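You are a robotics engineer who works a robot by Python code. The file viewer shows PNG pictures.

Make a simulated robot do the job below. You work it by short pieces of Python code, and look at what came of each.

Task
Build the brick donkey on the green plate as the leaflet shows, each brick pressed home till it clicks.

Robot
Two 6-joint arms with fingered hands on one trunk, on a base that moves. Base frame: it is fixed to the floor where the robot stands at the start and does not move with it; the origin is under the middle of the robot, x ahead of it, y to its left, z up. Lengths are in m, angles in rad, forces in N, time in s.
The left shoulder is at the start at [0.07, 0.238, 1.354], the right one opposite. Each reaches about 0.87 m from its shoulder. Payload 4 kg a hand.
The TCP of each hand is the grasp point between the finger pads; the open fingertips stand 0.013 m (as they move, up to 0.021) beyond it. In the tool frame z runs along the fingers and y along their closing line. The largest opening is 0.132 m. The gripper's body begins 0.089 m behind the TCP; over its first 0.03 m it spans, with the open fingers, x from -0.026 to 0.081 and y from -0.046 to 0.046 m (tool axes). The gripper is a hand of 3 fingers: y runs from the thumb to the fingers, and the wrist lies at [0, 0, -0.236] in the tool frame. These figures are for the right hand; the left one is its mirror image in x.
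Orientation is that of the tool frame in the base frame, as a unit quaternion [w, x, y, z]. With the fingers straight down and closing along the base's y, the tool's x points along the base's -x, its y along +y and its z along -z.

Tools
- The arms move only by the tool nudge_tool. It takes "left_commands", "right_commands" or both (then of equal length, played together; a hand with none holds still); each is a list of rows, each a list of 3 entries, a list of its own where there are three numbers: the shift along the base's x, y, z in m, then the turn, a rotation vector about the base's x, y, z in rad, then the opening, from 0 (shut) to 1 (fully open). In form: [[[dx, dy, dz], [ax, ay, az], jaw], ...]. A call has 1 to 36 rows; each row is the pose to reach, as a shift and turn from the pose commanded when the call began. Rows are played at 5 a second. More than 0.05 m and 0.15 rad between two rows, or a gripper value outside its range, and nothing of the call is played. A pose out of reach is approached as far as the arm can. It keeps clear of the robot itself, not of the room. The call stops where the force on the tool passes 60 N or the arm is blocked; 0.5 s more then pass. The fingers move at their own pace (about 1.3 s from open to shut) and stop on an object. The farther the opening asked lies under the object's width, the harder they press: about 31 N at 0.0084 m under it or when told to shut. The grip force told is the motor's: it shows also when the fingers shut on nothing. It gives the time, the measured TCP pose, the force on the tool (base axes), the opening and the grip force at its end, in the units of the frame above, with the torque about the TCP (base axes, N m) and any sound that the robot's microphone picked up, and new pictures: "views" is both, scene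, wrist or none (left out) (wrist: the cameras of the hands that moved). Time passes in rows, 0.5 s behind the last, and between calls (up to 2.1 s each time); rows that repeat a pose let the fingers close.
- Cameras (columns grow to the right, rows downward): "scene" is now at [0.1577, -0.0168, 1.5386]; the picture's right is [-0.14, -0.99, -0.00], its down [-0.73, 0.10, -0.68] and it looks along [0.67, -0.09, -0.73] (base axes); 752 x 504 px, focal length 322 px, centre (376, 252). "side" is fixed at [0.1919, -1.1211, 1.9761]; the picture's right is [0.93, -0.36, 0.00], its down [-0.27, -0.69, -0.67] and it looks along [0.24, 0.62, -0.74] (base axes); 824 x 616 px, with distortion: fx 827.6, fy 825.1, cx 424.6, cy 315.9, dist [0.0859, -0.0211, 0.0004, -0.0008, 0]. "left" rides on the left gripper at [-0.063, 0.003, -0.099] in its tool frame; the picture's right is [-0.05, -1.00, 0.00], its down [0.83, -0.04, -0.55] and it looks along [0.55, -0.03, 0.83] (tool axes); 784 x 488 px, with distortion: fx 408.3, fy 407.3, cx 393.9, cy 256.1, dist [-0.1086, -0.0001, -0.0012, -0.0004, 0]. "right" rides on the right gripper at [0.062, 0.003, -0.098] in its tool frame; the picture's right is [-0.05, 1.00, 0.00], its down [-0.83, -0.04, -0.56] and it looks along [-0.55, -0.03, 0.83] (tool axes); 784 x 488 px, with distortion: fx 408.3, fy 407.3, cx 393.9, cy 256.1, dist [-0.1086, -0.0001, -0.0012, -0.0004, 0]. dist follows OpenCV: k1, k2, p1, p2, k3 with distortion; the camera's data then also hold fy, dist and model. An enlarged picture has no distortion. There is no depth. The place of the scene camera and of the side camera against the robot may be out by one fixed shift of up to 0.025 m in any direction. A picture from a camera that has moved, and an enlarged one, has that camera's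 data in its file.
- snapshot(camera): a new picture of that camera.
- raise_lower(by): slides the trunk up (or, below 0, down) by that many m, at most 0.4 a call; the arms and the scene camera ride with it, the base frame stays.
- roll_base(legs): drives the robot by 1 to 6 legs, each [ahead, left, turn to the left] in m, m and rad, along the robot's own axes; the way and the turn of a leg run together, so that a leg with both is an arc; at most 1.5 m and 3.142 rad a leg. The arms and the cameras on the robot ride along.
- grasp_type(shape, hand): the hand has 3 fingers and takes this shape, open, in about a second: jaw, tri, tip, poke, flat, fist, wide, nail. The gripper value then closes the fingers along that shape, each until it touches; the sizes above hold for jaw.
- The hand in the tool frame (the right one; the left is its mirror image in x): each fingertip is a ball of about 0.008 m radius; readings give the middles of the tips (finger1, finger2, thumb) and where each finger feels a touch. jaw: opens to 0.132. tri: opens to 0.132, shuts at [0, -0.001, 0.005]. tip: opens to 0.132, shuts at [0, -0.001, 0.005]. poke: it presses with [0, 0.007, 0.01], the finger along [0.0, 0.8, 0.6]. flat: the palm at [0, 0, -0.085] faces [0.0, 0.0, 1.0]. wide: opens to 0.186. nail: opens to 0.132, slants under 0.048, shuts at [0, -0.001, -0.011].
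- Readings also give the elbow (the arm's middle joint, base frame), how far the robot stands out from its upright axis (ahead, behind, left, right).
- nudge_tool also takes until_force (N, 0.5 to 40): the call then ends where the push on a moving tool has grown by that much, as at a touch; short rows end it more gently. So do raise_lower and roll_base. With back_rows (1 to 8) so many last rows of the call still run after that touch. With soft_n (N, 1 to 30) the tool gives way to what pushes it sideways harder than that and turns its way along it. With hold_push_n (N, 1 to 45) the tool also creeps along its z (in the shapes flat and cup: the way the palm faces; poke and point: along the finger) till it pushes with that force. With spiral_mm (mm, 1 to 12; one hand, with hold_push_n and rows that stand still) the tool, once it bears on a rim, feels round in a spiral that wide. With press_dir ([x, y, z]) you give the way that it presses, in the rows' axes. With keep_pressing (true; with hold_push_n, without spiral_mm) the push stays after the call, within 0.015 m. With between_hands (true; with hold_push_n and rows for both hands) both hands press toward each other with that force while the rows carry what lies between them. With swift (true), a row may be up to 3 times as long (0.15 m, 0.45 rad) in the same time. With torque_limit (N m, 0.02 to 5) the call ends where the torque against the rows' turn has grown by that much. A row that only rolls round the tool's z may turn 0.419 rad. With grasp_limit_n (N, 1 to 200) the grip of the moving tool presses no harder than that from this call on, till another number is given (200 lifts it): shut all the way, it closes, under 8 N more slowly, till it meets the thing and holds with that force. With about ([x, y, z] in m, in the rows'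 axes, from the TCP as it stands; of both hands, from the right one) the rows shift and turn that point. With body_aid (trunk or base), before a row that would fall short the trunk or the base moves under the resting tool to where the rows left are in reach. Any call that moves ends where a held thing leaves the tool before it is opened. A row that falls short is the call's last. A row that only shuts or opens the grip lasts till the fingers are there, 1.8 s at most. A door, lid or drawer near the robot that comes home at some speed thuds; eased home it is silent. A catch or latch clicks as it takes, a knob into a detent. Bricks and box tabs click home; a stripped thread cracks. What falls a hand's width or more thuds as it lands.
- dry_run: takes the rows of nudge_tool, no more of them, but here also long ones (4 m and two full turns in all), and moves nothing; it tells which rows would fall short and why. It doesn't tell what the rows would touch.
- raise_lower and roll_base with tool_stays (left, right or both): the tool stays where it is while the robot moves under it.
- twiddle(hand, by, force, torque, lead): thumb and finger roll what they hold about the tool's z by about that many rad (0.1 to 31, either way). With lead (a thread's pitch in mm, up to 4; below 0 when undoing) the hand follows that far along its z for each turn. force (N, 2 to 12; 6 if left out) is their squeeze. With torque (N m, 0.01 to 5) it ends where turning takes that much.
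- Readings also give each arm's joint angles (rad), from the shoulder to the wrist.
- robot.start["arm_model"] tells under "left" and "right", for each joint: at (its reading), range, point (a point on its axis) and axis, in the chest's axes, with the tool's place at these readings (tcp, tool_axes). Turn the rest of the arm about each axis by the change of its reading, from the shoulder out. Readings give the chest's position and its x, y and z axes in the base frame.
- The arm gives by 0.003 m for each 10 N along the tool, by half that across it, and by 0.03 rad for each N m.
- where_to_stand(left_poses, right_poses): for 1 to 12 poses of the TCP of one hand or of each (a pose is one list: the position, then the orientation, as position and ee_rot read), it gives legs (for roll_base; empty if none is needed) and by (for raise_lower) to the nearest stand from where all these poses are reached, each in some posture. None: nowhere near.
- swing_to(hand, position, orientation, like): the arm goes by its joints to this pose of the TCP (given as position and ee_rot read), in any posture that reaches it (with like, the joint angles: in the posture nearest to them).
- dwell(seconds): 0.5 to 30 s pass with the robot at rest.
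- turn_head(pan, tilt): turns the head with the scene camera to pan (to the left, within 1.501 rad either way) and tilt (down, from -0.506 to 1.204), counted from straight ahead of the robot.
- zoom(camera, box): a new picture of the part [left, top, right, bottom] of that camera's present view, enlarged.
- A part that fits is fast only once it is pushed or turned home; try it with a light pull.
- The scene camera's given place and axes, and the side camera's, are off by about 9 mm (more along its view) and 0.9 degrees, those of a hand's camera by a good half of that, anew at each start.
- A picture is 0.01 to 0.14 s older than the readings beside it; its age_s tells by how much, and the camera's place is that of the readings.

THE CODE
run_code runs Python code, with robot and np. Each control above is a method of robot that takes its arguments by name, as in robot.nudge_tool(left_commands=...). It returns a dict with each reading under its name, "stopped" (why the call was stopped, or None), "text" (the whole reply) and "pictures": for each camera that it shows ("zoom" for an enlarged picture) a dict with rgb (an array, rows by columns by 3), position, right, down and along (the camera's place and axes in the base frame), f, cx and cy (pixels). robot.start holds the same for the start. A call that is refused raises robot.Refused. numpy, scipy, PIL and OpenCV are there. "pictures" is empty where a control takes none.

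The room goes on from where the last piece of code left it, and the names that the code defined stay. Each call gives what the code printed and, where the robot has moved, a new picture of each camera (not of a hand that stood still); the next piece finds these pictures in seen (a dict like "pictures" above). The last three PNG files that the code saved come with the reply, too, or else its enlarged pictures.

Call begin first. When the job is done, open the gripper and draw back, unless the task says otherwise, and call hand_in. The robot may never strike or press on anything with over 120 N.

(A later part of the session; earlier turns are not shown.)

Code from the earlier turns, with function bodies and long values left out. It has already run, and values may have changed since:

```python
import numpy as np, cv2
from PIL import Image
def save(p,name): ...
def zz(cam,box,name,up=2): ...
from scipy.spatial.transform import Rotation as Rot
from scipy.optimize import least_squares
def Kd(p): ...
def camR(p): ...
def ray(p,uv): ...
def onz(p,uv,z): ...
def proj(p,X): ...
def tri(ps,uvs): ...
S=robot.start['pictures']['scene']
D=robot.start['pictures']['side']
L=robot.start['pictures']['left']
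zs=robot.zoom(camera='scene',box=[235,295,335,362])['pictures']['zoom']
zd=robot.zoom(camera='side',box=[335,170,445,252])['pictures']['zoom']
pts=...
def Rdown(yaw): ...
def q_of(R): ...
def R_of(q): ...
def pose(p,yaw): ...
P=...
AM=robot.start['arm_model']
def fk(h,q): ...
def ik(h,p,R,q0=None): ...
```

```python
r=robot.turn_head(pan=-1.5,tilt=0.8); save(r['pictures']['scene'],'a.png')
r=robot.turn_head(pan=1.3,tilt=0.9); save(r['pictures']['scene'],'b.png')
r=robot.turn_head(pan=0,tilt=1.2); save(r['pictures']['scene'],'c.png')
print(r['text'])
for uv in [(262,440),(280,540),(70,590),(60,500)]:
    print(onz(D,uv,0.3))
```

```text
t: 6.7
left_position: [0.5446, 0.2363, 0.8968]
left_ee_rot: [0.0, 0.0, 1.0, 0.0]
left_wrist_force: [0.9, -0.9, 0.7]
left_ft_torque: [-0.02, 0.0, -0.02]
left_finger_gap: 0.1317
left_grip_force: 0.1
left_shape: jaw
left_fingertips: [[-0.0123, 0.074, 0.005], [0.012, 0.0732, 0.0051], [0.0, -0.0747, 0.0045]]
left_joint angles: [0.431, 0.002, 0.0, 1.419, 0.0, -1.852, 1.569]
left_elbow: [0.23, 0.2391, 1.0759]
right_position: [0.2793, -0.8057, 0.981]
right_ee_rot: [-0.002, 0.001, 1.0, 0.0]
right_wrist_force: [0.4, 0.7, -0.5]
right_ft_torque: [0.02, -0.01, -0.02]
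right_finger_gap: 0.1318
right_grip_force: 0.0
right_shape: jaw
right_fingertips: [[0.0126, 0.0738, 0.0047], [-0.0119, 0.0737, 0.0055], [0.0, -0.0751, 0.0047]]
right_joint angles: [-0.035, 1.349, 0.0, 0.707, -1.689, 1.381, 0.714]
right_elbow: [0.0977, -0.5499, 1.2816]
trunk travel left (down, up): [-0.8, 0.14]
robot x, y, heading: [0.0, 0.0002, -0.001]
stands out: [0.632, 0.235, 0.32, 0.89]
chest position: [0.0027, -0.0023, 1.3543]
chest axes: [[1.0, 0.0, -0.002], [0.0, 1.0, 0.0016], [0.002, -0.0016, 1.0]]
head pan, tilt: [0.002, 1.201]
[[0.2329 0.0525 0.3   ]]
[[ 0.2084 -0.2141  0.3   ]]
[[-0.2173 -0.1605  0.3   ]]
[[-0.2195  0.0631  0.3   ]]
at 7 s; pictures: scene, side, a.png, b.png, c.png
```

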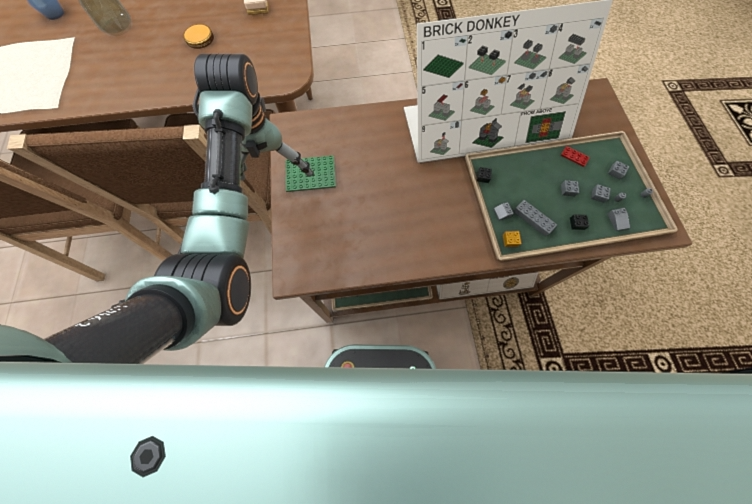

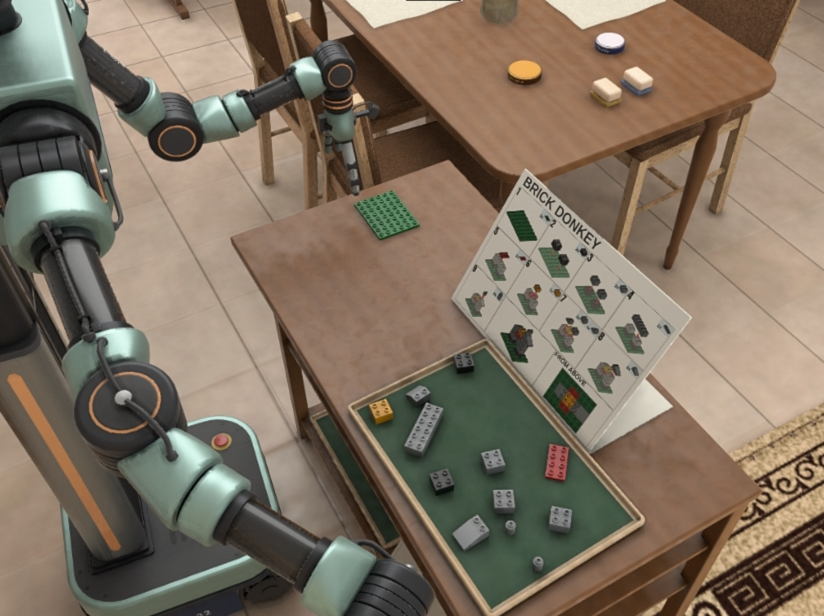

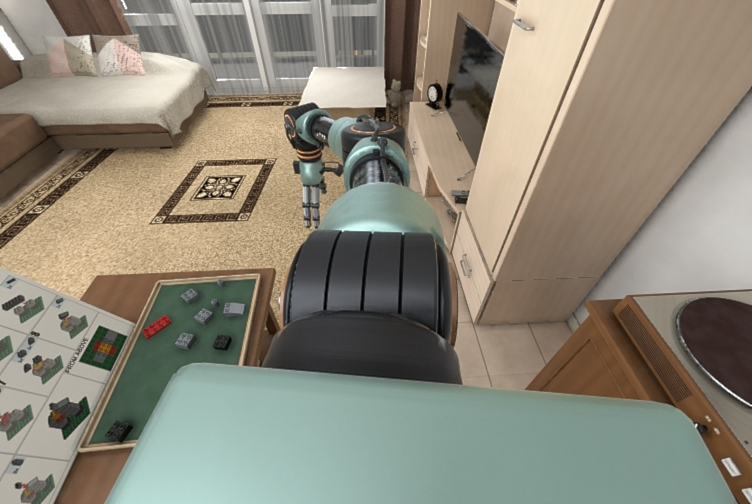

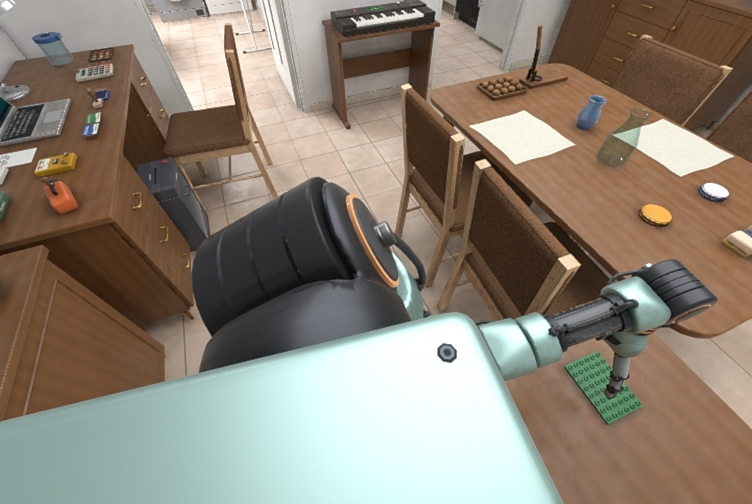

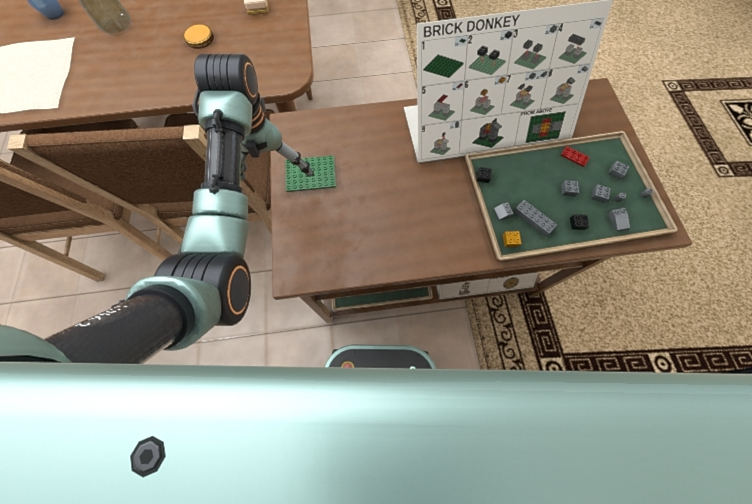

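```python
last=r
def upd(r):
    global last
    if 'left_position' in r: last=r
    return r
def cur():
    return np.array(last['left_position'],float),R_of(np.array(last['left_ee_rot'],float))
def brief(r=None):
    r=r or last
    p=np.array(r['left_position']);R=R_of(r['left_ee_rot']);e=Rot.from_matrix(R@np.diag([-1.,1,-1])).as_euler('xyz')
    print('pos',p,'rpy',e,'F',r['left_wrist_force'],'T',r['left_ft_torque'],'gap',r['left_finger_gap'],'grip',r['left_grip_force'],'stopped',r['stopped'])
JAW=1.0
def rows_to(dp,dr,jaw,step=0.03,astep=0.12,hold=1):
    n=int(max(1,np.ceil(np.linalg.norm(dp)/step),np.ceil(np.linalg.norm(dr)/astep)))
    rows=[[(np.array(dp)*k/n).tolist(),(np.array(dr)*k/n).tolist(),float(jaw)] for k in range(1,n+1)]
    return rows+[rows[-1]]*hold
def rel(dp=(0,0,0),dr=(0,0,0),jaw=None,step=0.03,astep=0.12,hold=1,**kw):
    global JAW
    if jaw is not None: JAW=jaw
    r=upd(robot.nudge_tool(left_commands=rows_to(np.array(dp,float),np.array(dr,float),JAW,step,astep,hold),**kw))
    if r['stopped']: print('STOPPED',r['stopped'])
    return r
def goto(p=None,R=None,**kw):
    p0,R0=cur()
    dp=np.zeros(3) if p is None else np.array(p)-p0
    dr=np.zeros(3) if R is None else Rot.from_matrix(R@R0.T).as_rotvec()
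    return rel(dp,dr,**kw)
def base_to(x,y,h):
    bx,by,bh=last['robot x, y, heading'];d=np.array([x-bx,y-by]);c,s=np.cos(bh),np.sin(bh)
    legs=[[float(c*d[0]+s*d[1]),float(-s*d[0]+c*d[1]),0.0]]
    if abs(h-bh)>0.01: legs.append([0.,0.,float(h-bh)])
    r=upd(robot.roll_base(legs=legs)); print('base',r['robot x, y, heading'],r['stopped']); return r
print(last['left_ee_rot'],last['left_position'])
r=base_to(0.045,-0.149,0.118); print(r['text'])
r=goto([0.60,0.15,0.89],Rdown(0.118-np.pi/2)); print(r['text'])
r=upd(robot.turn_head(pan=0.2,tilt=0.95))
```

```text
[0.0, 0.0, 1.0, 0.0] [0.5446, 0.2363, 0.8968]
base [0.0476, -0.1528, 0.122] None
t: 9.2
left_position: [0.5602, 0.1463, 0.8972]
left_ee_rot: [-0.001, -0.058, 0.998, 0.001]
left_wrist_force: [-0.5, -0.1, 0.4]
left_ft_torque: [-0.05, -0.02, -0.02]
left_finger_gap: 0.1317
left_grip_force: 0.0
left_shape: jaw
left_fingertips: [[-0.0123, 0.074, 0.005], [0.012, 0.0732, 0.0051], [0.0, -0.0747, 0.0045]]
left_joint angles: [0.433, 0.002, 0.0, 1.419, 0.0, -1.852, 1.569]
left_elbow: [0.2466, 0.1142, 1.0764]
right_position: [0.4159, -0.9195, 0.9798]
right_ee_rot: [-0.001, -0.058, 0.998, 0.001]
right_wrist_force: [-0.2, -0.6, 0.0]
right_ft_torque: [-0.02, 0.02, 0.02]
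right_finger_gap: 0.1318
right_grip_force: 0.0
right_shape: jaw
right_fingertips: [[0.0126, 0.0738, 0.0047], [-0.0119, 0.0737, 0.0055], [0.0, -0.0751, 0.0047]]
right_joint angles: [-0.023, 1.344, 0.0, 0.702, -1.7, 1.384, 0.71]
right_elbow: [0.2073, -0.6876, 1.2804]
trunk travel left (down, up): [-0.8, 0.14]
robot x, y, heading: [0.0476, -0.1528, 0.122]
stands out: [0.632, 0.259, 0.32, 0.891]
chest position: [0.0491, -0.1531, 1.3535]
chest axes: [[0.9934, 0.1151, -0.0023], [-0.1151, 0.9934, 0.0018], [0.0025, -0.0015, 1.0]]
head pan, tilt: [0.002, 1.201]
t: 13.0
left_position: [0.597, 0.1502, 0.8901]
left_ee_rot: [-0.003, 0.664, 0.748, -0.001]
left_wrist_force: [0.0, 0.1, -0.7]
left_ft_torque: [0.01, -0.01, 0.02]
left_finger_gap: 0.1317
left_grip_force: 0.0
left_shape: jaw
left_fingertips: [[-0.0123, 0.074, 0.005], [0.012, 0.0732, 0.0051], [0.0, -0.0747, 0.0045]]
left_joint angles: [0.56, -0.002, 0.0, 1.197, -0.003, -1.759, 0.003]
left_elbow: [0.2822, 0.1163, 1.1002]
right_position: [0.4155, -0.9196, 0.9802]
right_ee_rot: [-0.001, -0.058, 0.998, 0.001]
right_wrist_force: [0.7, -0.1, 0.0]
right_ft_torque: [-0.02, 0.01, -0.04]
right_finger_gap: 0.1318
right_grip_force: 0.1
right_shape: jaw
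right_fingertips: [[0.0126, 0.0738, 0.0047], [-0.0119, 0.0737, 0.0055], [0.0, -0.0751, 0.0047]]
right_joint angles: [-0.024, 1.346, 0.0, 0.702, -1.698, 1.384, 0.71]
right_elbow: [0.2073, -0.6876, 1.2804]
left joints allow a turn about the tool's z of: [2.967, -2.967]
trunk travel left (down, up): [-0.8, 0.14]
robot x, y, heading: [0.0476, -0.1528, 0.122]
stands out: [0.666, 0.259, 0.29, 0.891]
chest position: [0.0489, -0.1529, 1.3535]
chest axes: [[0.9934, 0.115, -0.0022], [-0.115, 0.9934, 0.0016], [0.0023, -0.0014, 1.0]]
head pan, tilt: [0.002, 1.201]
at 14 s; pictures: scene, right, left, side
```

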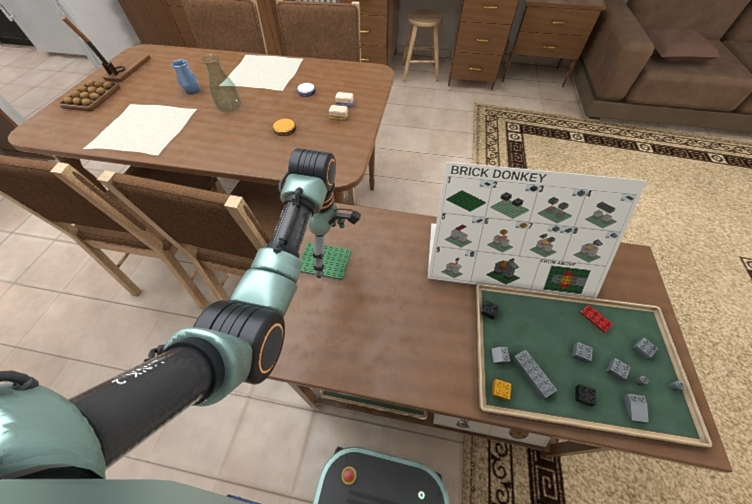

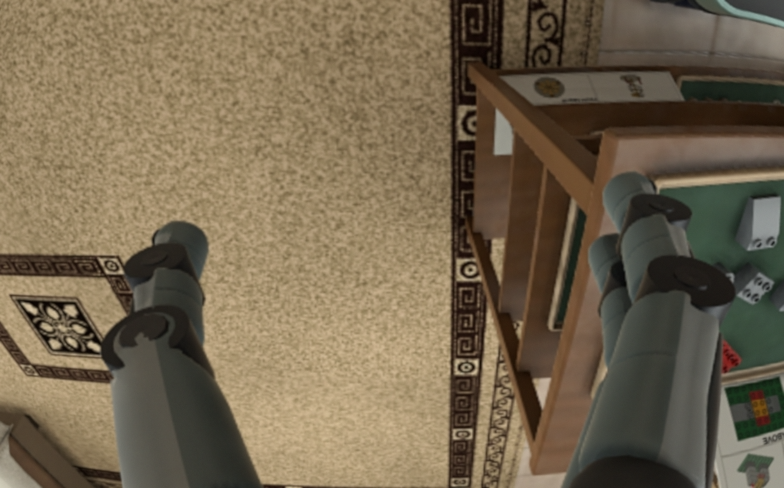

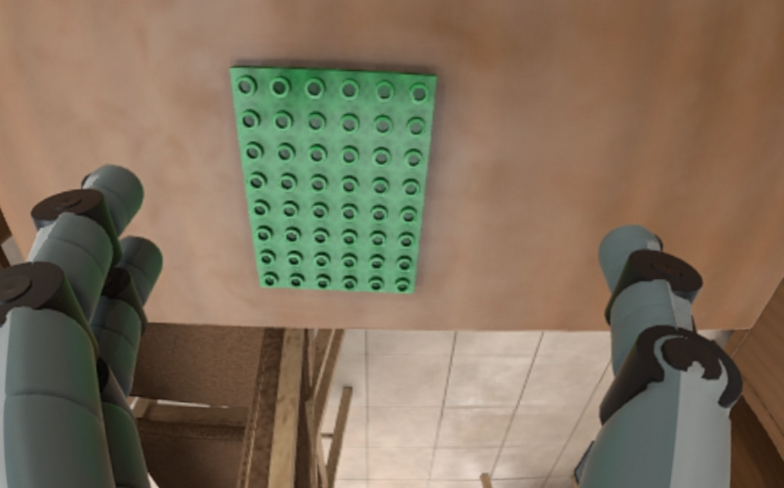

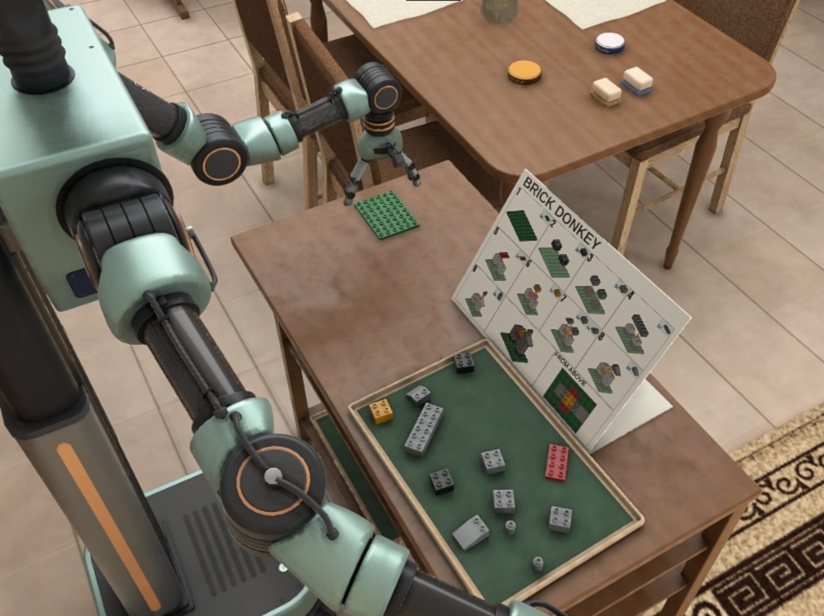

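```python
p=zz('left',[180,50,500,310],'a.png',2)
print({a:b for a,b in p.items() if a!='rgb'},p['rgb'].shape)
print(repr(last['left_position']),repr(last['left_ee_rot']))
p2=zz('left',[260,60,400,160],'b.png',1)
```

```text
1.77 times; it has an f, cx and cy of its own
{'position': array([0.6097, 0.0894, 0.9887]), 'right': array([-0.9856, -0.1689,  0.0038]), 'down': array([-0.138 ,  0.8178,  0.5587]), 'along': array([-0.0974,  0.5502, -0.8294]), 'f': 721.2, 'cx': 496.2, 'cy': 389.3, 'age_s': 0.043} (488, 784, 3)
[0.5974, 0.1504, 0.8905] [-0.003, 0.664, 0.748, -0.001]
4.55 times; it has an f, cx and cy of its own
at 14 s; pictures: a.png, b.png
```

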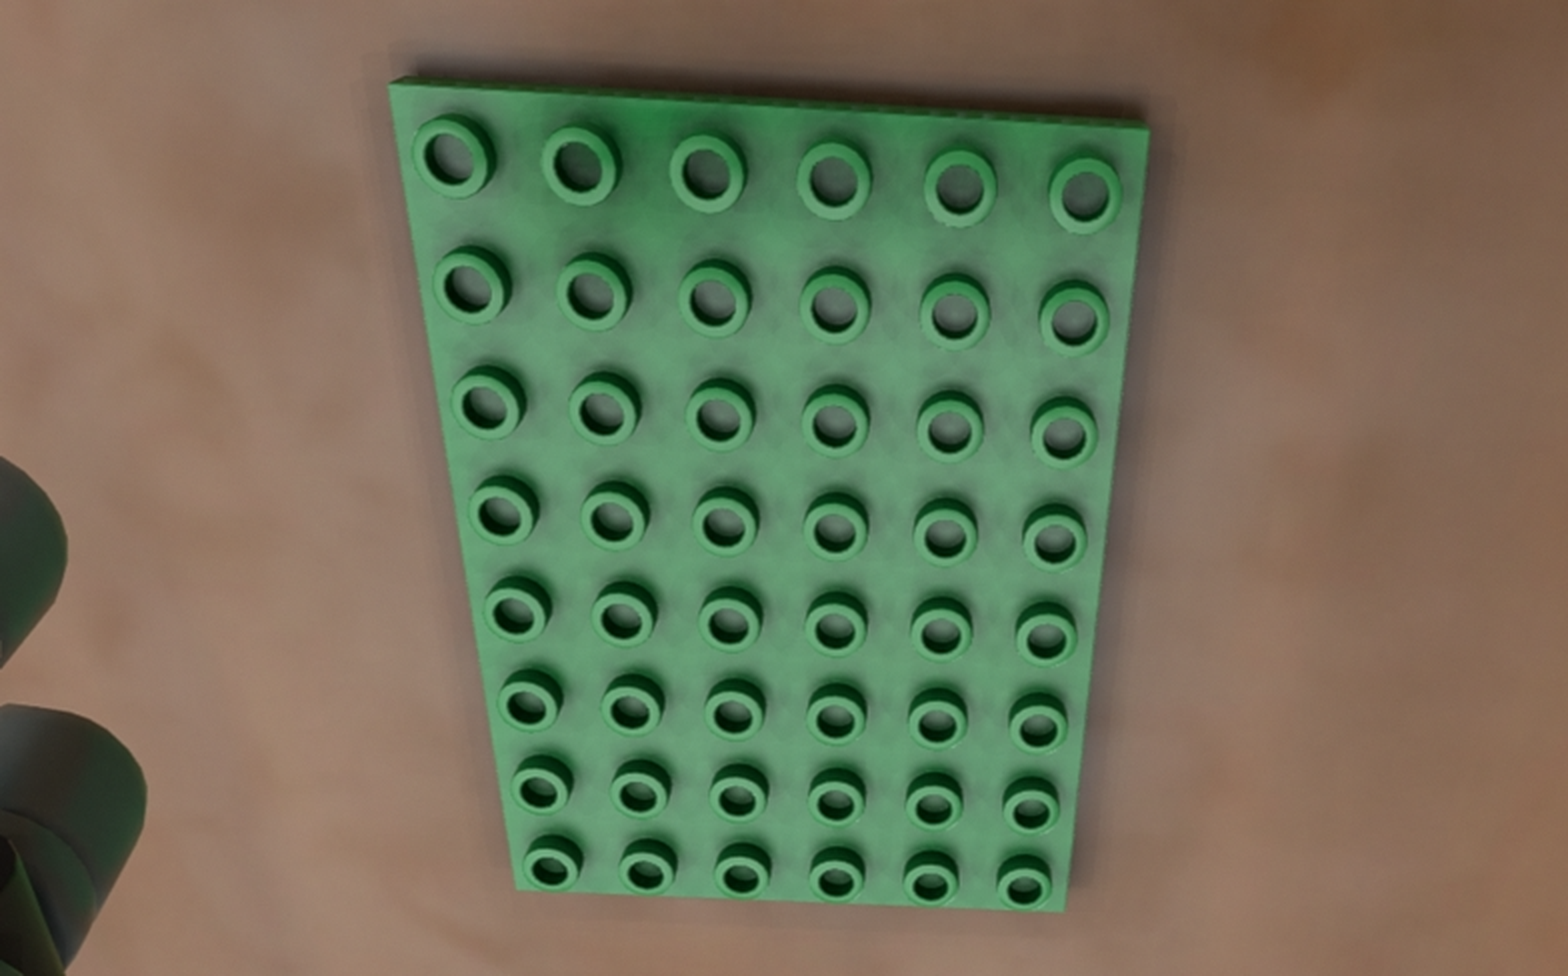

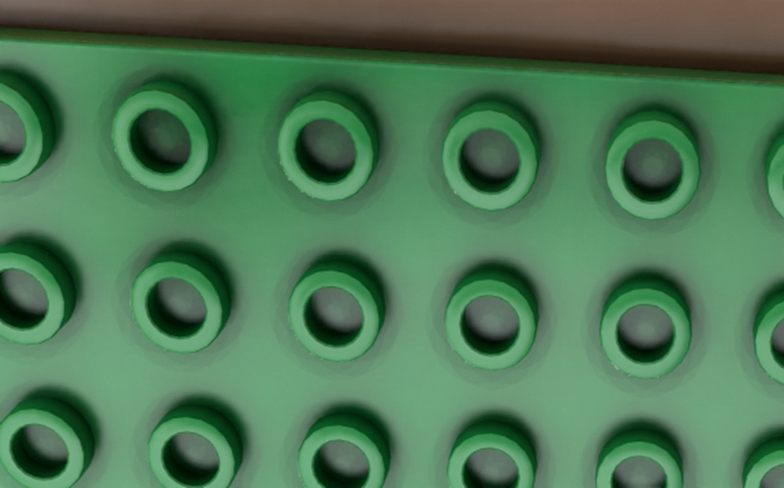

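```python
from scipy.ndimage import map_coordinates, gaussian_filter
PITCH=0.016
def Tm(R,t):
    T=np.eye(4);T[:3,:3]=R;T[:3,3]=t;return T
def T6(x): return Tm(Rot.from_rotvec(x[3:6]).as_matrix(),x[:3])
def x6(T): return np.r_[T[:3,3],Rot.from_matrix(T[:3,:3]).as_rotvec()]
def Tyaw(x,y,z,yaw): return Tm(Rot.from_euler('z',yaw).as_matrix(),[x,y,z])
def ap(T,X): return np.asarray(X,float)@T[:3,:3].T+T[:3,3]
inv=np.linalg.inv
def Tcam_nom(p):
    U,_,V=np.linalg.svd(camR(p));return Tm(U@V,p['position'])
def pc(p,Xc):   # project camera-frame points
    K,d=Kd(p);Xc=np.asarray(Xc,float);sh=Xc.shape[:-1];Xc=Xc.reshape(-1,3)
    x=Xc[:,0]/Xc[:,2];y=Xc[:,1]/Xc[:,2]
    if np.any(d):
        r2=x*x+y*y;k=1+d[0]*r2+d[1]*r2*r2+d[4]*r2**3
        x,y=x*k+2*d[2]*x*y+d[3]*(r2+2*x*x),y*k+d[2]*(r2+2*y*y)+2*d[3]*x*y
    return np.stack([K[0,0]*x+K[0,2],K[1,1]*y+K[1,2]],-1).reshape(sh+(2,))
def gray(p):
    if 'g' not in p: p['g']=np.asarray(p['rgb']).astype(np.float32).max(2)
    return p['g']
def patch(p,Tco,c,half,res):
    n=int(round(half/res));a=np.arange(-n,n+1)*res;X,Y=np.meshgrid(a,a)
    P=np.stack([X+c[0],Y+c[1],np.full_like(X,c[2])],-1);uv=pc(p,ap(Tco,P))
    g=gray(p);ok=(uv[...,0]>0)&(uv[...,0]<g.shape[1]-1)&(uv[...,1]>0)&(uv[...,1]<g.shape[0]-1)
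    return map_coordinates(g,[uv[...,1],uv[...,0]],order=1,mode='nearest'),ok
RI,RO=0.00305,0.0047
def ringk(res):
    n=int(round(0.0058/res));a=np.arange(-n,n+1)*res;X,Y=np.meshgrid(a,a);r=np.hypot(X,Y);s=0.00022
    dg=lambda r0:(r-r0)/s*np.exp(-(r-r0)**2/(2*s*s))
    k=dg(RI)-0.35*dg(RO);w=np.exp(-(r-RI)**2/(2*s*s))+np.exp(-(r-RO)**2/(2*s*s));k-=w*k.sum()/w.sum()
    return (k/np.abs(k).sum()*2).astype(np.float32)
def find_stud(p,Tco,c,search=0.002,res=0.0001):
    k=ringk(res);half=(k.shape[0]//2)*res+search
    im,ok=patch(p,Tco,c,half,res);m=k.shape[0]//2;n=im.shape[0]//2
    if ok[n-m:n+m+1,n-m:n+m+1].mean()<0.99: return None
    sc=cv2.matchTemplate(np.log(im+15).astype(np.float32),k,cv2.TM_CCORR)
    j,i=np.unravel_index(sc.argmax(),sc.shape);h=sc.shape[0]//2
    if min(i,j)==0 or max(i,j)==sc.shape[0]-1: return None
    di=0.5*(sc[j,i-1]-sc[j,i+1])/(sc[j,i-1]-2*sc[j,i]+sc[j,i+1]);dj=0.5*(sc[j-1,i]-sc[j+1,i])/(sc[j-1,i]-2*sc[j,i]+sc[j+1,i])
    X=np.array(c)+[(i+di-h)*res,(j+dj-h)*res,0]
    return pc(p,ap(Tco,X)),float(sc[j,i])
def grid(nx,ny,z=0.,pitch=None):
    pitch=pitch or PITCH
    return np.array([[(i-(nx-1)/2)*pitch,(j-(ny-1)/2)*pitch,z] for i in range(nx) for j in range(ny)])
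def pnp(p,X,uv,T0):
    s=least_squares(lambda x:(pc(p,ap(T0@T6(x),X))-uv).ravel(),np.zeros(6),loss='soft_l1',f_scale=0.5,x_scale=[1e-3]*3+[1e-2]*3)
    return T0@T6(s.x),s.fun.reshape(-1,2)
def detect(p,Tco,X,search=0.002,minsc=0.08):
    idx=[];uv=[];sc=[]
    for i,c in enumerate(X):
        f=find_stud(p,Tco,c,search)
        if f is not None and f[1]>minsc: idx.append(i);uv.append(f[0]);sc.append(f[1])
    return np.array(idx,int),np.array(uv),np.array(sc)
# plate frame: x across (6 studs, away from the robot), y along (8 studs, to the left), z=0 at the stud tops
G=grid(6,8)
c4=np.array([[452,156],[1085,197],[552,868],[1023,887]])/2
X4=np.array([[2.5,-3.5,0],[-2.5,-3.5,0],[2.5,3.5,0],[-2.5,3.5,0]])*PITCH
T0=inv(Tcam_nom(p))@Tyaw(0.615,0.18,0.79,0.118)
Tco,res=pnp(p,X4,c4,T0);print(res)
for it in range(2):
    idx,uv,sc=detect(p,Tco,G);Tco,res=pnp(p,G[idx],uv,Tco);print(len(idx),res.std(),sc.min(),sc.max())
print(x6(Tcam_nom(p)@Tco))
ims=np.array([patch(p2,Tco,c,0.007,0.00005)[0] for c in G[[16,24,32,17,25,33]]]).mean(0)
a=(np.arange(281)-140)*0.05;rr=np.hypot(*np.meshgrid(a,a))
print([(round(r0,1),int(ims[abs(rr-r0)<0.05].mean())) for r0 in np.arange(2.4,5.4,0.1)])
Image.fromarray(ims.astype(np.uint8)).resize((562,562)).save('a.png')
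```

```text
[[ 0.0832  0.861 ]
 [ 0.0999 -0.3857]
 [-0.7134 -0.375 ]
 [ 0.1837  0.1285]]
48 0.0437586603645537 0.3795889914035797 0.5211594104766846
48 0.04222877944315325 0.37808313965797424 0.5118774175643921
[ 0.6239  0.1879  0.7953  0.0058 -0.0032  0.1124]
[(np.float64(2.4), 60), (np.float64(2.5), 61), (np.float64(2.6), 62), (np.float64(2.7), 65), (np.float64(2.8), 71), (np.float64(2.9), 83), (np.float64(3.0), 103), (np.float64(3.1), 123), (np.float64(3.2), 138), (np.float64(3.3), 149), (np.float64(3.4), 154), (np.float64(3.5), 156), (np.float64(3.6), 155), (np.float64(3.7), 156), (np.float64(3.8), 156), (np.float64(3.9), 156), (np.float64(4.0), 155), (np.float64(4.1), 155), (np.float64(4.2), 154), (np.float64(4.3), 152), (np.float64(4.4), 147), (np.float64(4.5), 135), (np.float64(4.6), 120), (np.float64(4.7), 108), (np.float64(4.8), 103), (np.float64(4.9), 102), (np.float64(5.0), 101), (np.float64(5.1), 101), (np.float64(5.2), 101), (np.float64(5.3), 101), (np.float64(5.4), 101)]
at 14 s; pictures: a.png
```

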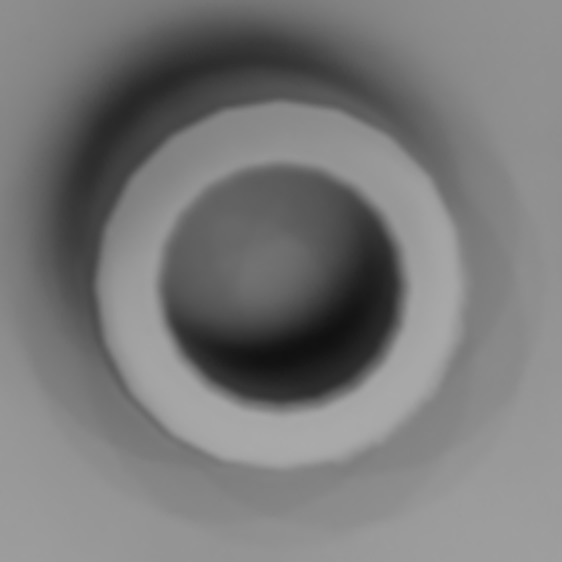

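```python
RO=0.00455
p0_,R0_=cur(); MOUNT=inv(Tm(R0_,p0_))@Tcam_nom(p); print(MOUNT)
CORR=np.eye(4)
Tplate=Tcam_nom(p)@Tco
REFP={k:L[k] for k in ['f','fy','cx','cy','dist']}
def box_for(Xc,margin=12,minw=135):
    uv=pc(REFP,Xc);lo=uv.min(0)-margin;hi=uv.max(0)+margin
    c=(lo+hi)/2;w=max(hi[0]-lo[0],minw);h=max(hi[1]-lo[1],minw*488/784)
    b=[max(0,c[0]-w/2),max(0,c[1]-h/2),min(784,c[0]+w/2),min(488,c[1]+h/2)]
    return [int(round(v)) for v in b]
def Ttool():
    p_,R_=cur();return Tm(R_,p_)
def Tcam_now(): return Ttool()@MOUNT@CORR
def zoom_on(Xw,margin=20,minw=135):
    return robot.zoom(camera='left',box=box_for(ap(inv(Tcam_now()),Xw),margin,minw))['pictures']['zoom']
def fit_obj(p,Tco,X,search=0.004,minsc=0.2):
    for s in [search,0.0012]:
        idx,uv,sc=detect(p,Tco,X,s,minsc)
        Tco,res=pnp(p,X[idx],uv,Tco)
    e=np.linalg.norm(res,axis=1);k=e<max(0.5,4*np.median(e))
    Tco,res=pnp(p,X[idx[k]],uv[k],Tco)
    return Tco,idx[k],uv[k],res
CAL=[]
def calshot():
    upd(robot.dwell(seconds=0.6))
    p=zoom_on(ap(Tplate,G))
    Tco,idx,uv,res=fit_obj(p,inv(Tcam_nom(p)@CORR)@Tplate,G,0.006)
    CAL.append(dict(p=p,Tco=Tco,idx=idx,uv=uv,tool=Ttool(),r=last))
    print(len(idx),round(res.std(),3),x6(Tcam_nom(p)@CORR@Tco))
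Y0=0.115-np.pi/2
calshot()
def Rt(yaw,rx=0,ry=0): return Rot.from_rotvec([rx,ry,0]).as_matrix()@Rdown(yaw)
for pos,R in [([0.62,0.17,0.86],Rt(Y0)),([0.60,0.12,0.93],Rt(Y0)),([0.585,0.15,0.87],Rt(Y0-0.6)),([0.575,0.19,0.88],Rt(Y0-1.2)),([0.58,0.20,0.87],Rt(Y0-1.57))]:
    goto(pos,R);brief();calshot()
```

```text
[[-0.0508  0.8302  0.5552 -0.0617]
 [-0.9987 -0.0431 -0.027   0.0044]
 [ 0.0015 -0.5559  0.8313 -0.0984]
 [ 0.      0.      0.      1.    ]]
48 0.05 [ 0.624   0.1879  0.7951  0.0063 -0.0033  0.1125]
pos [0.6198 0.1707 0.8593] rpy [ 0.0056 -0.0003 -1.4604] F [-0.1, -0.1, -0.7] T [0.0, 0.01, 0.02] gap 0.1317 grip 0.1 stopped None
48 0.077 [ 0.622   0.1863  0.7962  0.0051 -0.002   0.1149]
pos [0.6032 0.122  0.9294] rpy [-0.0003 -0.0056 -1.452 ] F [0.5, 0.2, 0.7] T [-0.05, 0.01, 0.03] gap 0.1317 grip 0.0 stopped None
48 0.03 [ 0.6241  0.1869  0.7966  0.0056 -0.0032  0.1139]
pos [0.5818 0.1475 0.8708] rpy [-0.0045  0.0003 -2.0621] F [-0.8, 0.1, 0.0] T [0.02, -0.02, 0.02] gap 0.1317 grip 0.0 stopped None
47 0.048 [ 0.622   0.1846  0.7954  0.003  -0.0065  0.1154]
pos [0.5756 0.1918 0.8794] rpy [ 0.     0.    -2.657] F [0.8, -0.2, 0.0] T [0.0, -0.01, -0.01] gap 0.1317 grip 0.0 stopped None
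47 0.06 [ 0.6184  0.1832  0.7952 -0.003  -0.0073  0.1147]
pos [0.5803 0.1999 0.8716] rpy [ 0.0058 -0.0043 -3.0255] F [0.4, 0.2, 0.6] T [0.03, 0.0, 0.0] gap 0.1317 grip 0.0 stopped None
44 0.055 [ 0.6174  0.1832  0.7965 -0.0033 -0.0056  0.1138]
at 25 s; pictures: scene, left, side, 040_zoom.png, 043_zoom.png, 046_zoom.png
```

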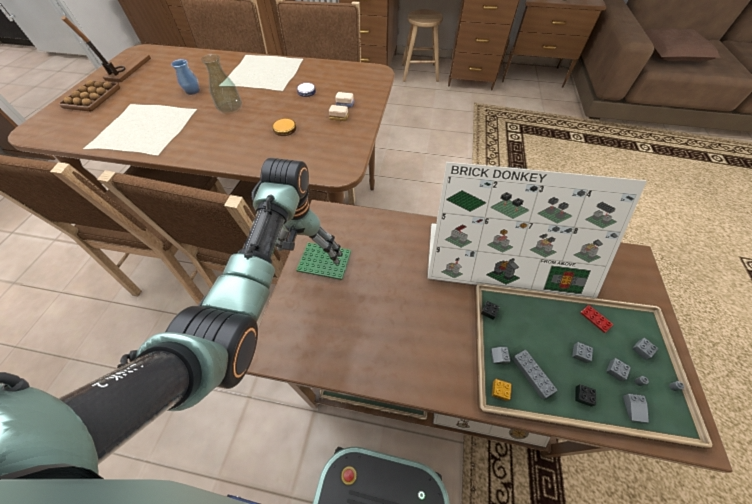

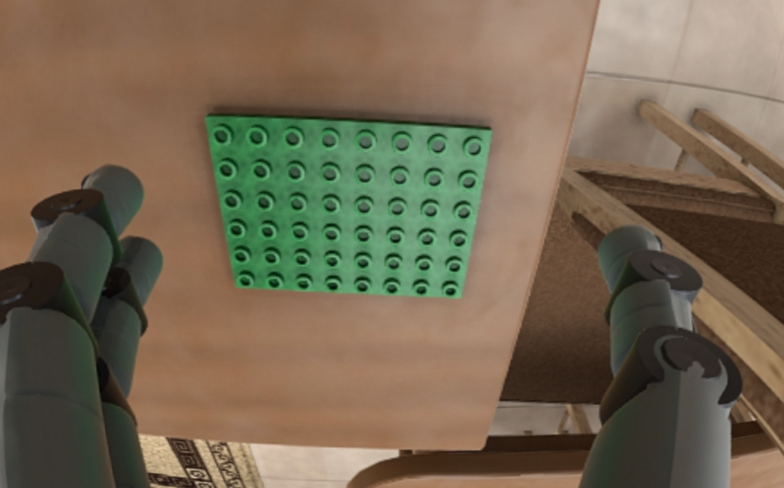

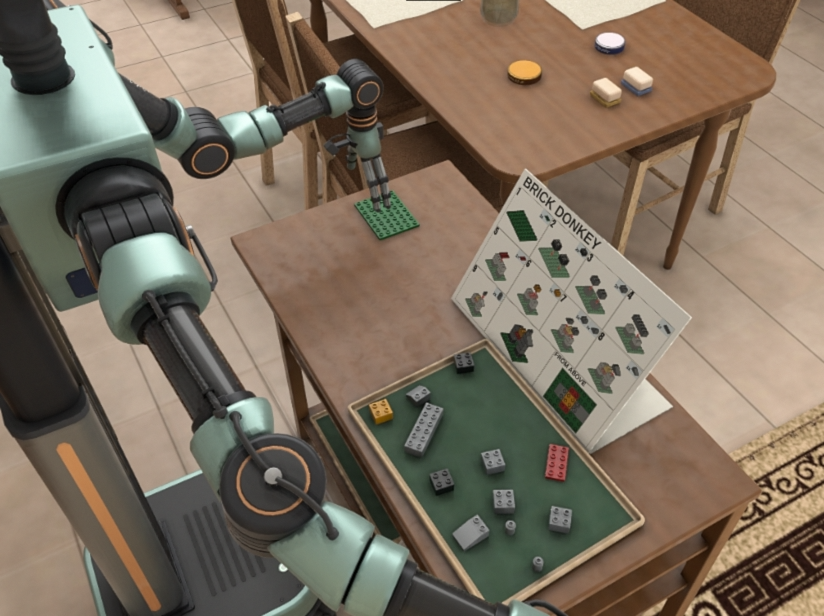

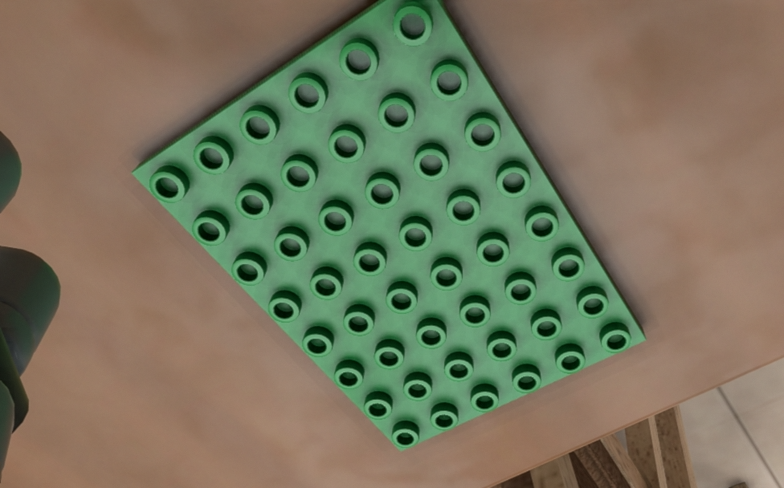

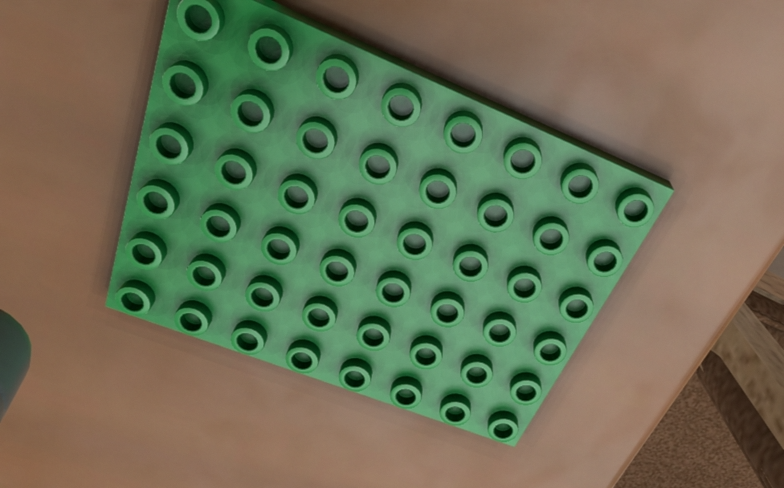

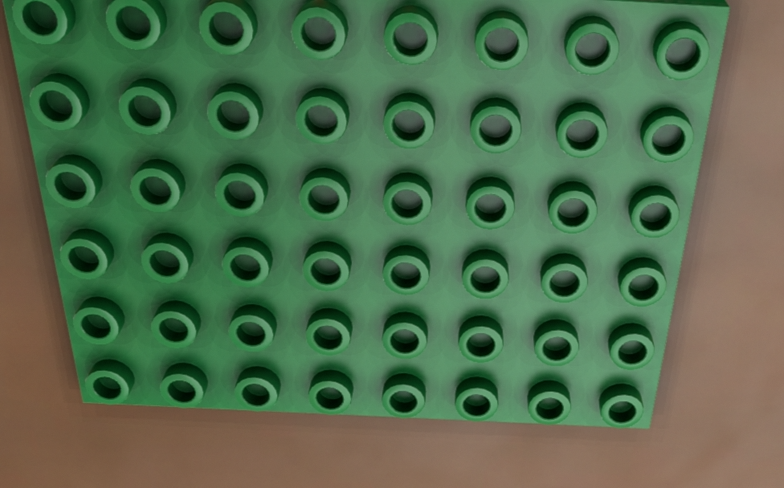

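```python
for pos,R in [([0.60,0.15,0.88],Rt(Y0,0.25,0)),([0.62,0.16,0.88],Rt(Y0,-0.25,0)),([0.60,0.15,0.89],Rt(Y0,0,-0.25)),([0.62,0.15,0.88],Rt(Y0+0.6)),([0.63,0.17,0.89],Rt(Y0+1.2)),([0.635,0.19,0.885],Rt(Y0+1.57)),([0.62,0.17,0.87],Rt(Y0+0.3)),([0.62,0.16,0.845],Rt(Y0))]:
    goto(pos,R);brief();calshot()
def solve_cal():
    def f(x):
        C=T6(x[:6]);Tp=T6(x[6:12]);s=x[12];out=[]
        for c in CAL:
            Tco=c['Tco'].copy();Tco[:3,3]*=s
            E=inv(Tp)@Tcam_nom(c['p'])@C@Tco;e=x6(E);out+=list(e[:3]*1000)+list(e[3:]*250)
        return np.array(out)
    s=least_squares(f,np.r_[np.zeros(6),x6(Tplate),1.]);print(s.x);print(s.fun.reshape(-1,6).round(2));return s.x
xc=solve_cal()
Ms=np.array([x6(inv(c['tool'])@Tcam_nom(c['p'])) for c in CAL]);print(Ms.mean(0),Ms.std(0))
save(CAL[-1]['p'],'a.png')
```

```text
pos [0.6013 0.1488 0.8806] rpy [ 0.0319  0.254  -1.4554] F [0.0, -0.5, 0.1] T [0.01, 0.02, 0.0] gap 0.1317 grip 0.1 stopped None
48 0.041 [0.6222 0.186  0.7949 0.0067 0.0005 0.1129]
pos [0.619  0.1606 0.8787] rpy [-0.0307 -0.2496 -1.4514] F [-0.1, -0.2, -0.2] T [0.03, 0.0, 0.03] gap 0.1317 grip 0.1 stopped None
48 0.073 [ 0.6217  0.1892  0.7954  0.0067 -0.0033  0.1152]
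pos [0.5992 0.1482 0.8916] rpy [ 0.2456 -0.0287 -1.4545] F [0.1, -0.5, -0.2] T [-0.01, -0.01, 0.02] gap 0.1317 grip 0.0 stopped None
48 0.049 [ 0.6205  0.1878  0.7965  0.0075 -0.004   0.1164]
pos [0.6208 0.1513 0.8794] rpy [ 0.0073  0.0033 -0.8628] F [0.0, 0.7, 0.5] T [-0.01, 0.01, 0.01] gap 0.1317 grip 0.0 stopped None
48 0.056 [0.622  0.19   0.7951 0.0089 0.0009 0.1151]
pos [0.6309 0.1711 0.8897] rpy [ 0.0025 -0.0037 -0.2527] F [0.5, 1.1, 0.0] T [-0.02, 0.0, 0.01] gap 0.1317 grip 0.0 stopped None
48 0.078 [0.6205 0.1936 0.7951 0.0054 0.0028 0.113 ]
pos [0.6343 0.1911 0.8849] rpy [0.0062 0.0036 0.1161] F [0.0, 1.2, -0.1] T [0.04, -0.01, -0.03] gap 0.1317 grip 0.0 stopped None
48 0.069 [0.6178 0.193  0.7961 0.0027 0.0036 0.1143]
pos [0.6206 0.1694 0.8703] rpy [-0.0106 -0.0021 -1.1549] F [-0.3, 0.2, -0.4] T [0.03, -0.04, 0.02] gap 0.1317 grip 0.2 stopped None
48 0.083 [ 0.6219  0.1891  0.7947  0.0058 -0.0013  0.1157]
pos [0.6201 0.1593 0.8448] rpy [ 0.0027 -0.003  -1.452 ] F [-0.6, -0.2, 0.1] T [0.0, 0.01, 0.02] gap 0.1317 grip 0.1 stopped None
24 0.076 [ 0.6183  0.1855  0.7948  0.007  -0.0028  0.1158]
[ 0.003  -0.0013  0.0075  0.0054  0.0087 -0.0052  0.6173  0.1881  0.7894  0.0001  0.0004  0.1235  0.9924]
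[[ 1.53  0.48 -0.35  0.12  0.   -0.47]
 [-0.03 -0.87  0.67 -0.18  0.35  0.12]
 [ 1.09 -1.09  1.23 -0.08  0.05 -0.12]
 [ 0.81 -0.12 -0.26  0.06 -0.13  0.25]
 [ 0.04  0.2  -0.36 -0.46 -0.2   0.09]
 [ 0.87  0.01  0.81  0.07 -0.05 -0.15]
 [ 0.07  0.43 -0.02  0.2   0.35 -0.23]
 [-0.58  0.27 -0.21  0.27  0.55 -0.06]
 [-0.18  0.29  0.05 -0.13 -0.14  0.07]
 [-0.03 -0.15 -0.41  0.48  0.05  0.19]
 [ 0.75  1.19 -0.24 -0.11 -0.4  -0.35]
 [-0.26  0.18  0.71 -0.31 -0.63 -0.03]
 [-0.22  0.43 -0.78 -0.21  0.07  0.34]
 [-3.87 -1.24 -0.85  0.28  0.12  0.35]]
[-0.062   0.003  -0.0986 -0.4531  0.477  -1.571 ] [0.0008 0.0009 0.0011 0.0018 0.0015 0.0017]
at 44 s; pictures: scene, left, side, a.png
```

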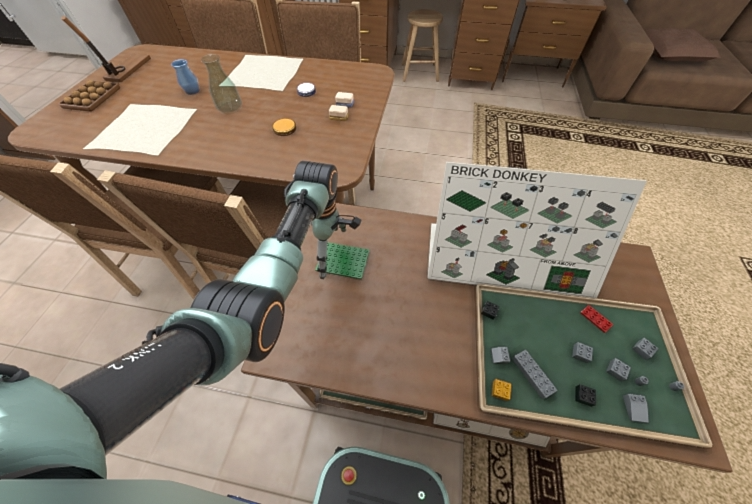

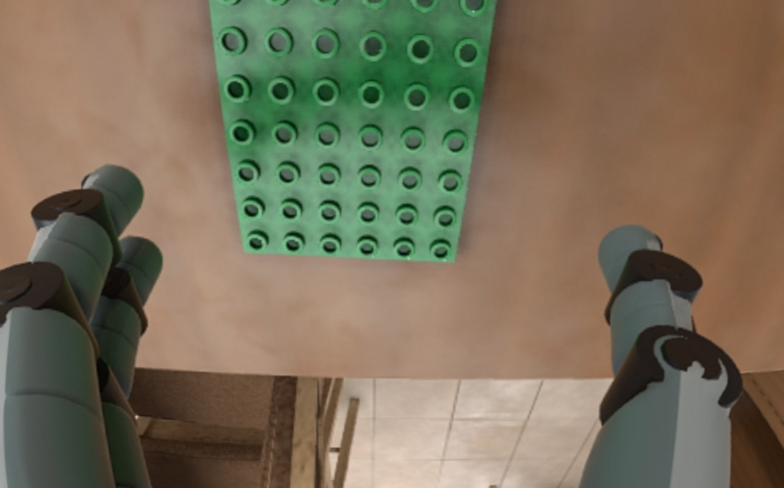

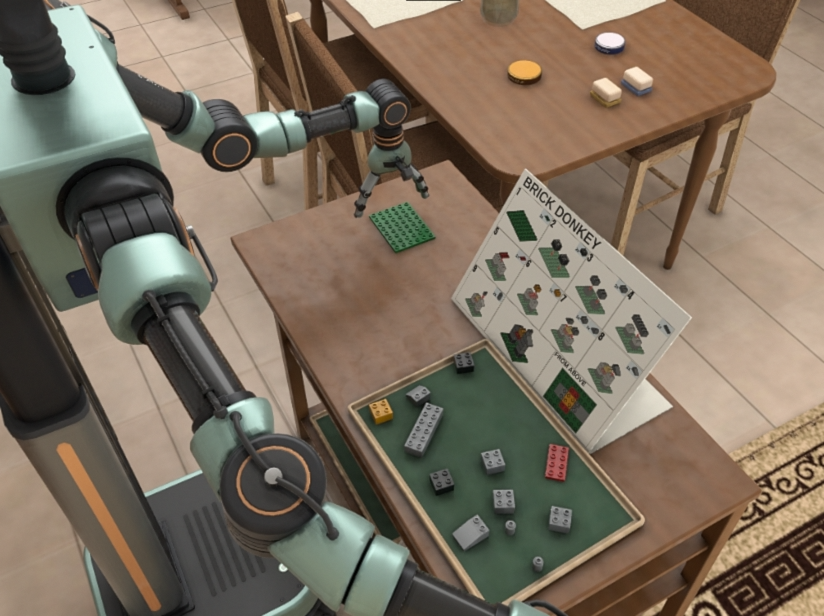

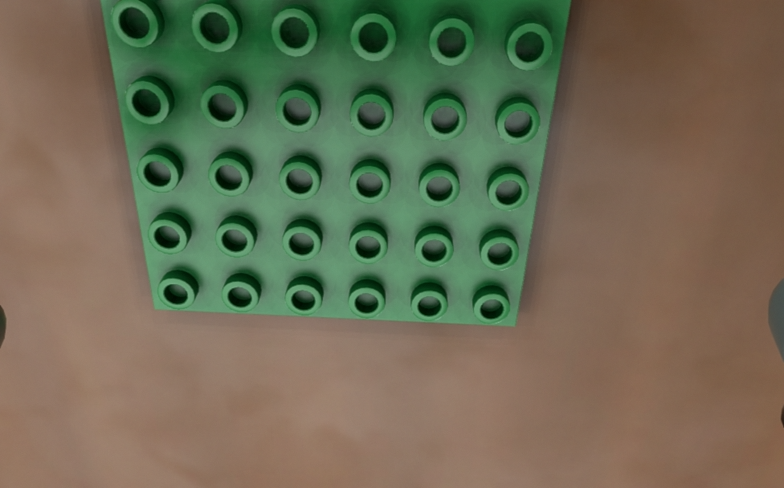

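```python
CALbad=CAL.pop()
xc=solve_cal()
print([c['r']['t'] for c in CAL],CALbad['r']['t'])
print(CALbad['r']['text'])
MOUNT=T6(Ms.mean(0));CORR=T6(xc[:6]);Tplate0=T6(xc[6:12])
goto([0.62,0.11,0.89],Rt(Y0));brief()
p=robot.zoom(camera='left',box=[180,0,560,330])['pictures']['zoom'];save(p,'a.png')
zd2=zz('side',[335,170,445,262],'b.png',1)
```

```text
[ 0.0034 -0.0017  0.0067  0.0052  0.0084 -0.0054  0.6176  0.1882  0.7885  0.0002  0.0001  0.1234  0.9999]
[[ 1.24  0.39 -0.47  0.15 -0.01 -0.44]
 [-0.52 -1.1   0.78 -0.15  0.34  0.14]
 [ 0.81 -0.96  0.81 -0.05  0.04 -0.1 ]
 [ 0.49 -0.02 -0.23  0.03 -0.15  0.28]
 [-0.27  0.19 -0.4  -0.54 -0.19  0.12]
 [ 0.57  0.07  0.84 -0.03 -0.01 -0.13]
 [-0.23  0.43 -0.14  0.23  0.33 -0.23]
 [-1.05  0.07 -0.15  0.3   0.53 -0.02]
 [-0.42  0.19 -0.11 -0.1  -0.15  0.11]
 [-0.29 -0.29 -0.45  0.56  0.07  0.21]
 [ 0.62  0.97 -0.36 -0.02 -0.33 -0.32]
 [-0.33 -0.09  0.62 -0.22 -0.52  0.  ]
 [-0.6   0.16 -0.74 -0.15  0.07  0.37]]
[14.8, 16.5, 18.3, 20.7, 22.8, 24.5, 28.5, 30.7, 32.4, 34.8, 37.2, 38.9, 42.3] 44.2
t: 44.2
left_position: [0.6201, 0.1595, 0.8449]
left_ee_rot: [0.002, 0.664, 0.748, 0.0]
left_wrist_force: [0.3, 1.1, -0.5]
left_mean force: [-0.27, -0.44, 0.12]
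left_ft_torque: [0.01, 0.0, 0.01]
left_finger_gap: 0.1317
left_grip_force: 0.0
left_shape: jaw
left_fingertips: [[-0.0123, 0.074, 0.005], [0.012, 0.0732, 0.0051], [0.0, -0.0747, 0.0045]]
left_joint angles: [0.651, 0.014, 0.0, 0.904, 0.016, -1.55, -0.003]
left_elbow: [0.3026, 0.1245, 1.12]
right_position: [0.4169, -0.919, 0.9809]
right_ee_rot: [-0.001, -0.058, 0.998, 0.001]
right_wrist_force: [-0.2, 0.0, 0.4]
right_mean force: [-0.02, -0.21, 0.09]
right_ft_torque: [-0.02, -0.01, 0.03]
right_finger_gap: 0.1318
right_grip_force: 0.0
right_shape: jaw
right_fingertips: [[0.0126, 0.0738, 0.0047], [-0.0119, 0.0737, 0.0055], [0.0, -0.0751, 0.0047]]
right_joint angles: [-0.024, 1.346, 0.0, 0.7, -1.698, 1.384, 0.71]
right_elbow: [0.2073, -0.6876, 1.2804]
trunk travel left (down, up): [-0.8, 0.14]
robot x, y, heading: [0.0476, -0.1528, 0.122]
stands out: [0.689, 0.259, 0.292, 0.891]
chest position: [0.049, -0.1529, 1.3535]
chest axes: [[0.9934, 0.115, -0.0023], [-0.115, 0.9934, 0.0016], [0.0024, -0.0013, 1.0]]
head pan, tilt: [0.201, 0.949]
pos [0.62   0.1099 0.8909] rpy [ 0.0018  0.007  -1.4604] F [0.0, -0.5, 0.0] T [-0.02, -0.01, 0.01] gap 0.1317 grip 0.0 stopped None
6.66 times; it has an f, cx and cy of its own
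at 45 s; pictures: scene, left, side, a.png, b.png
```

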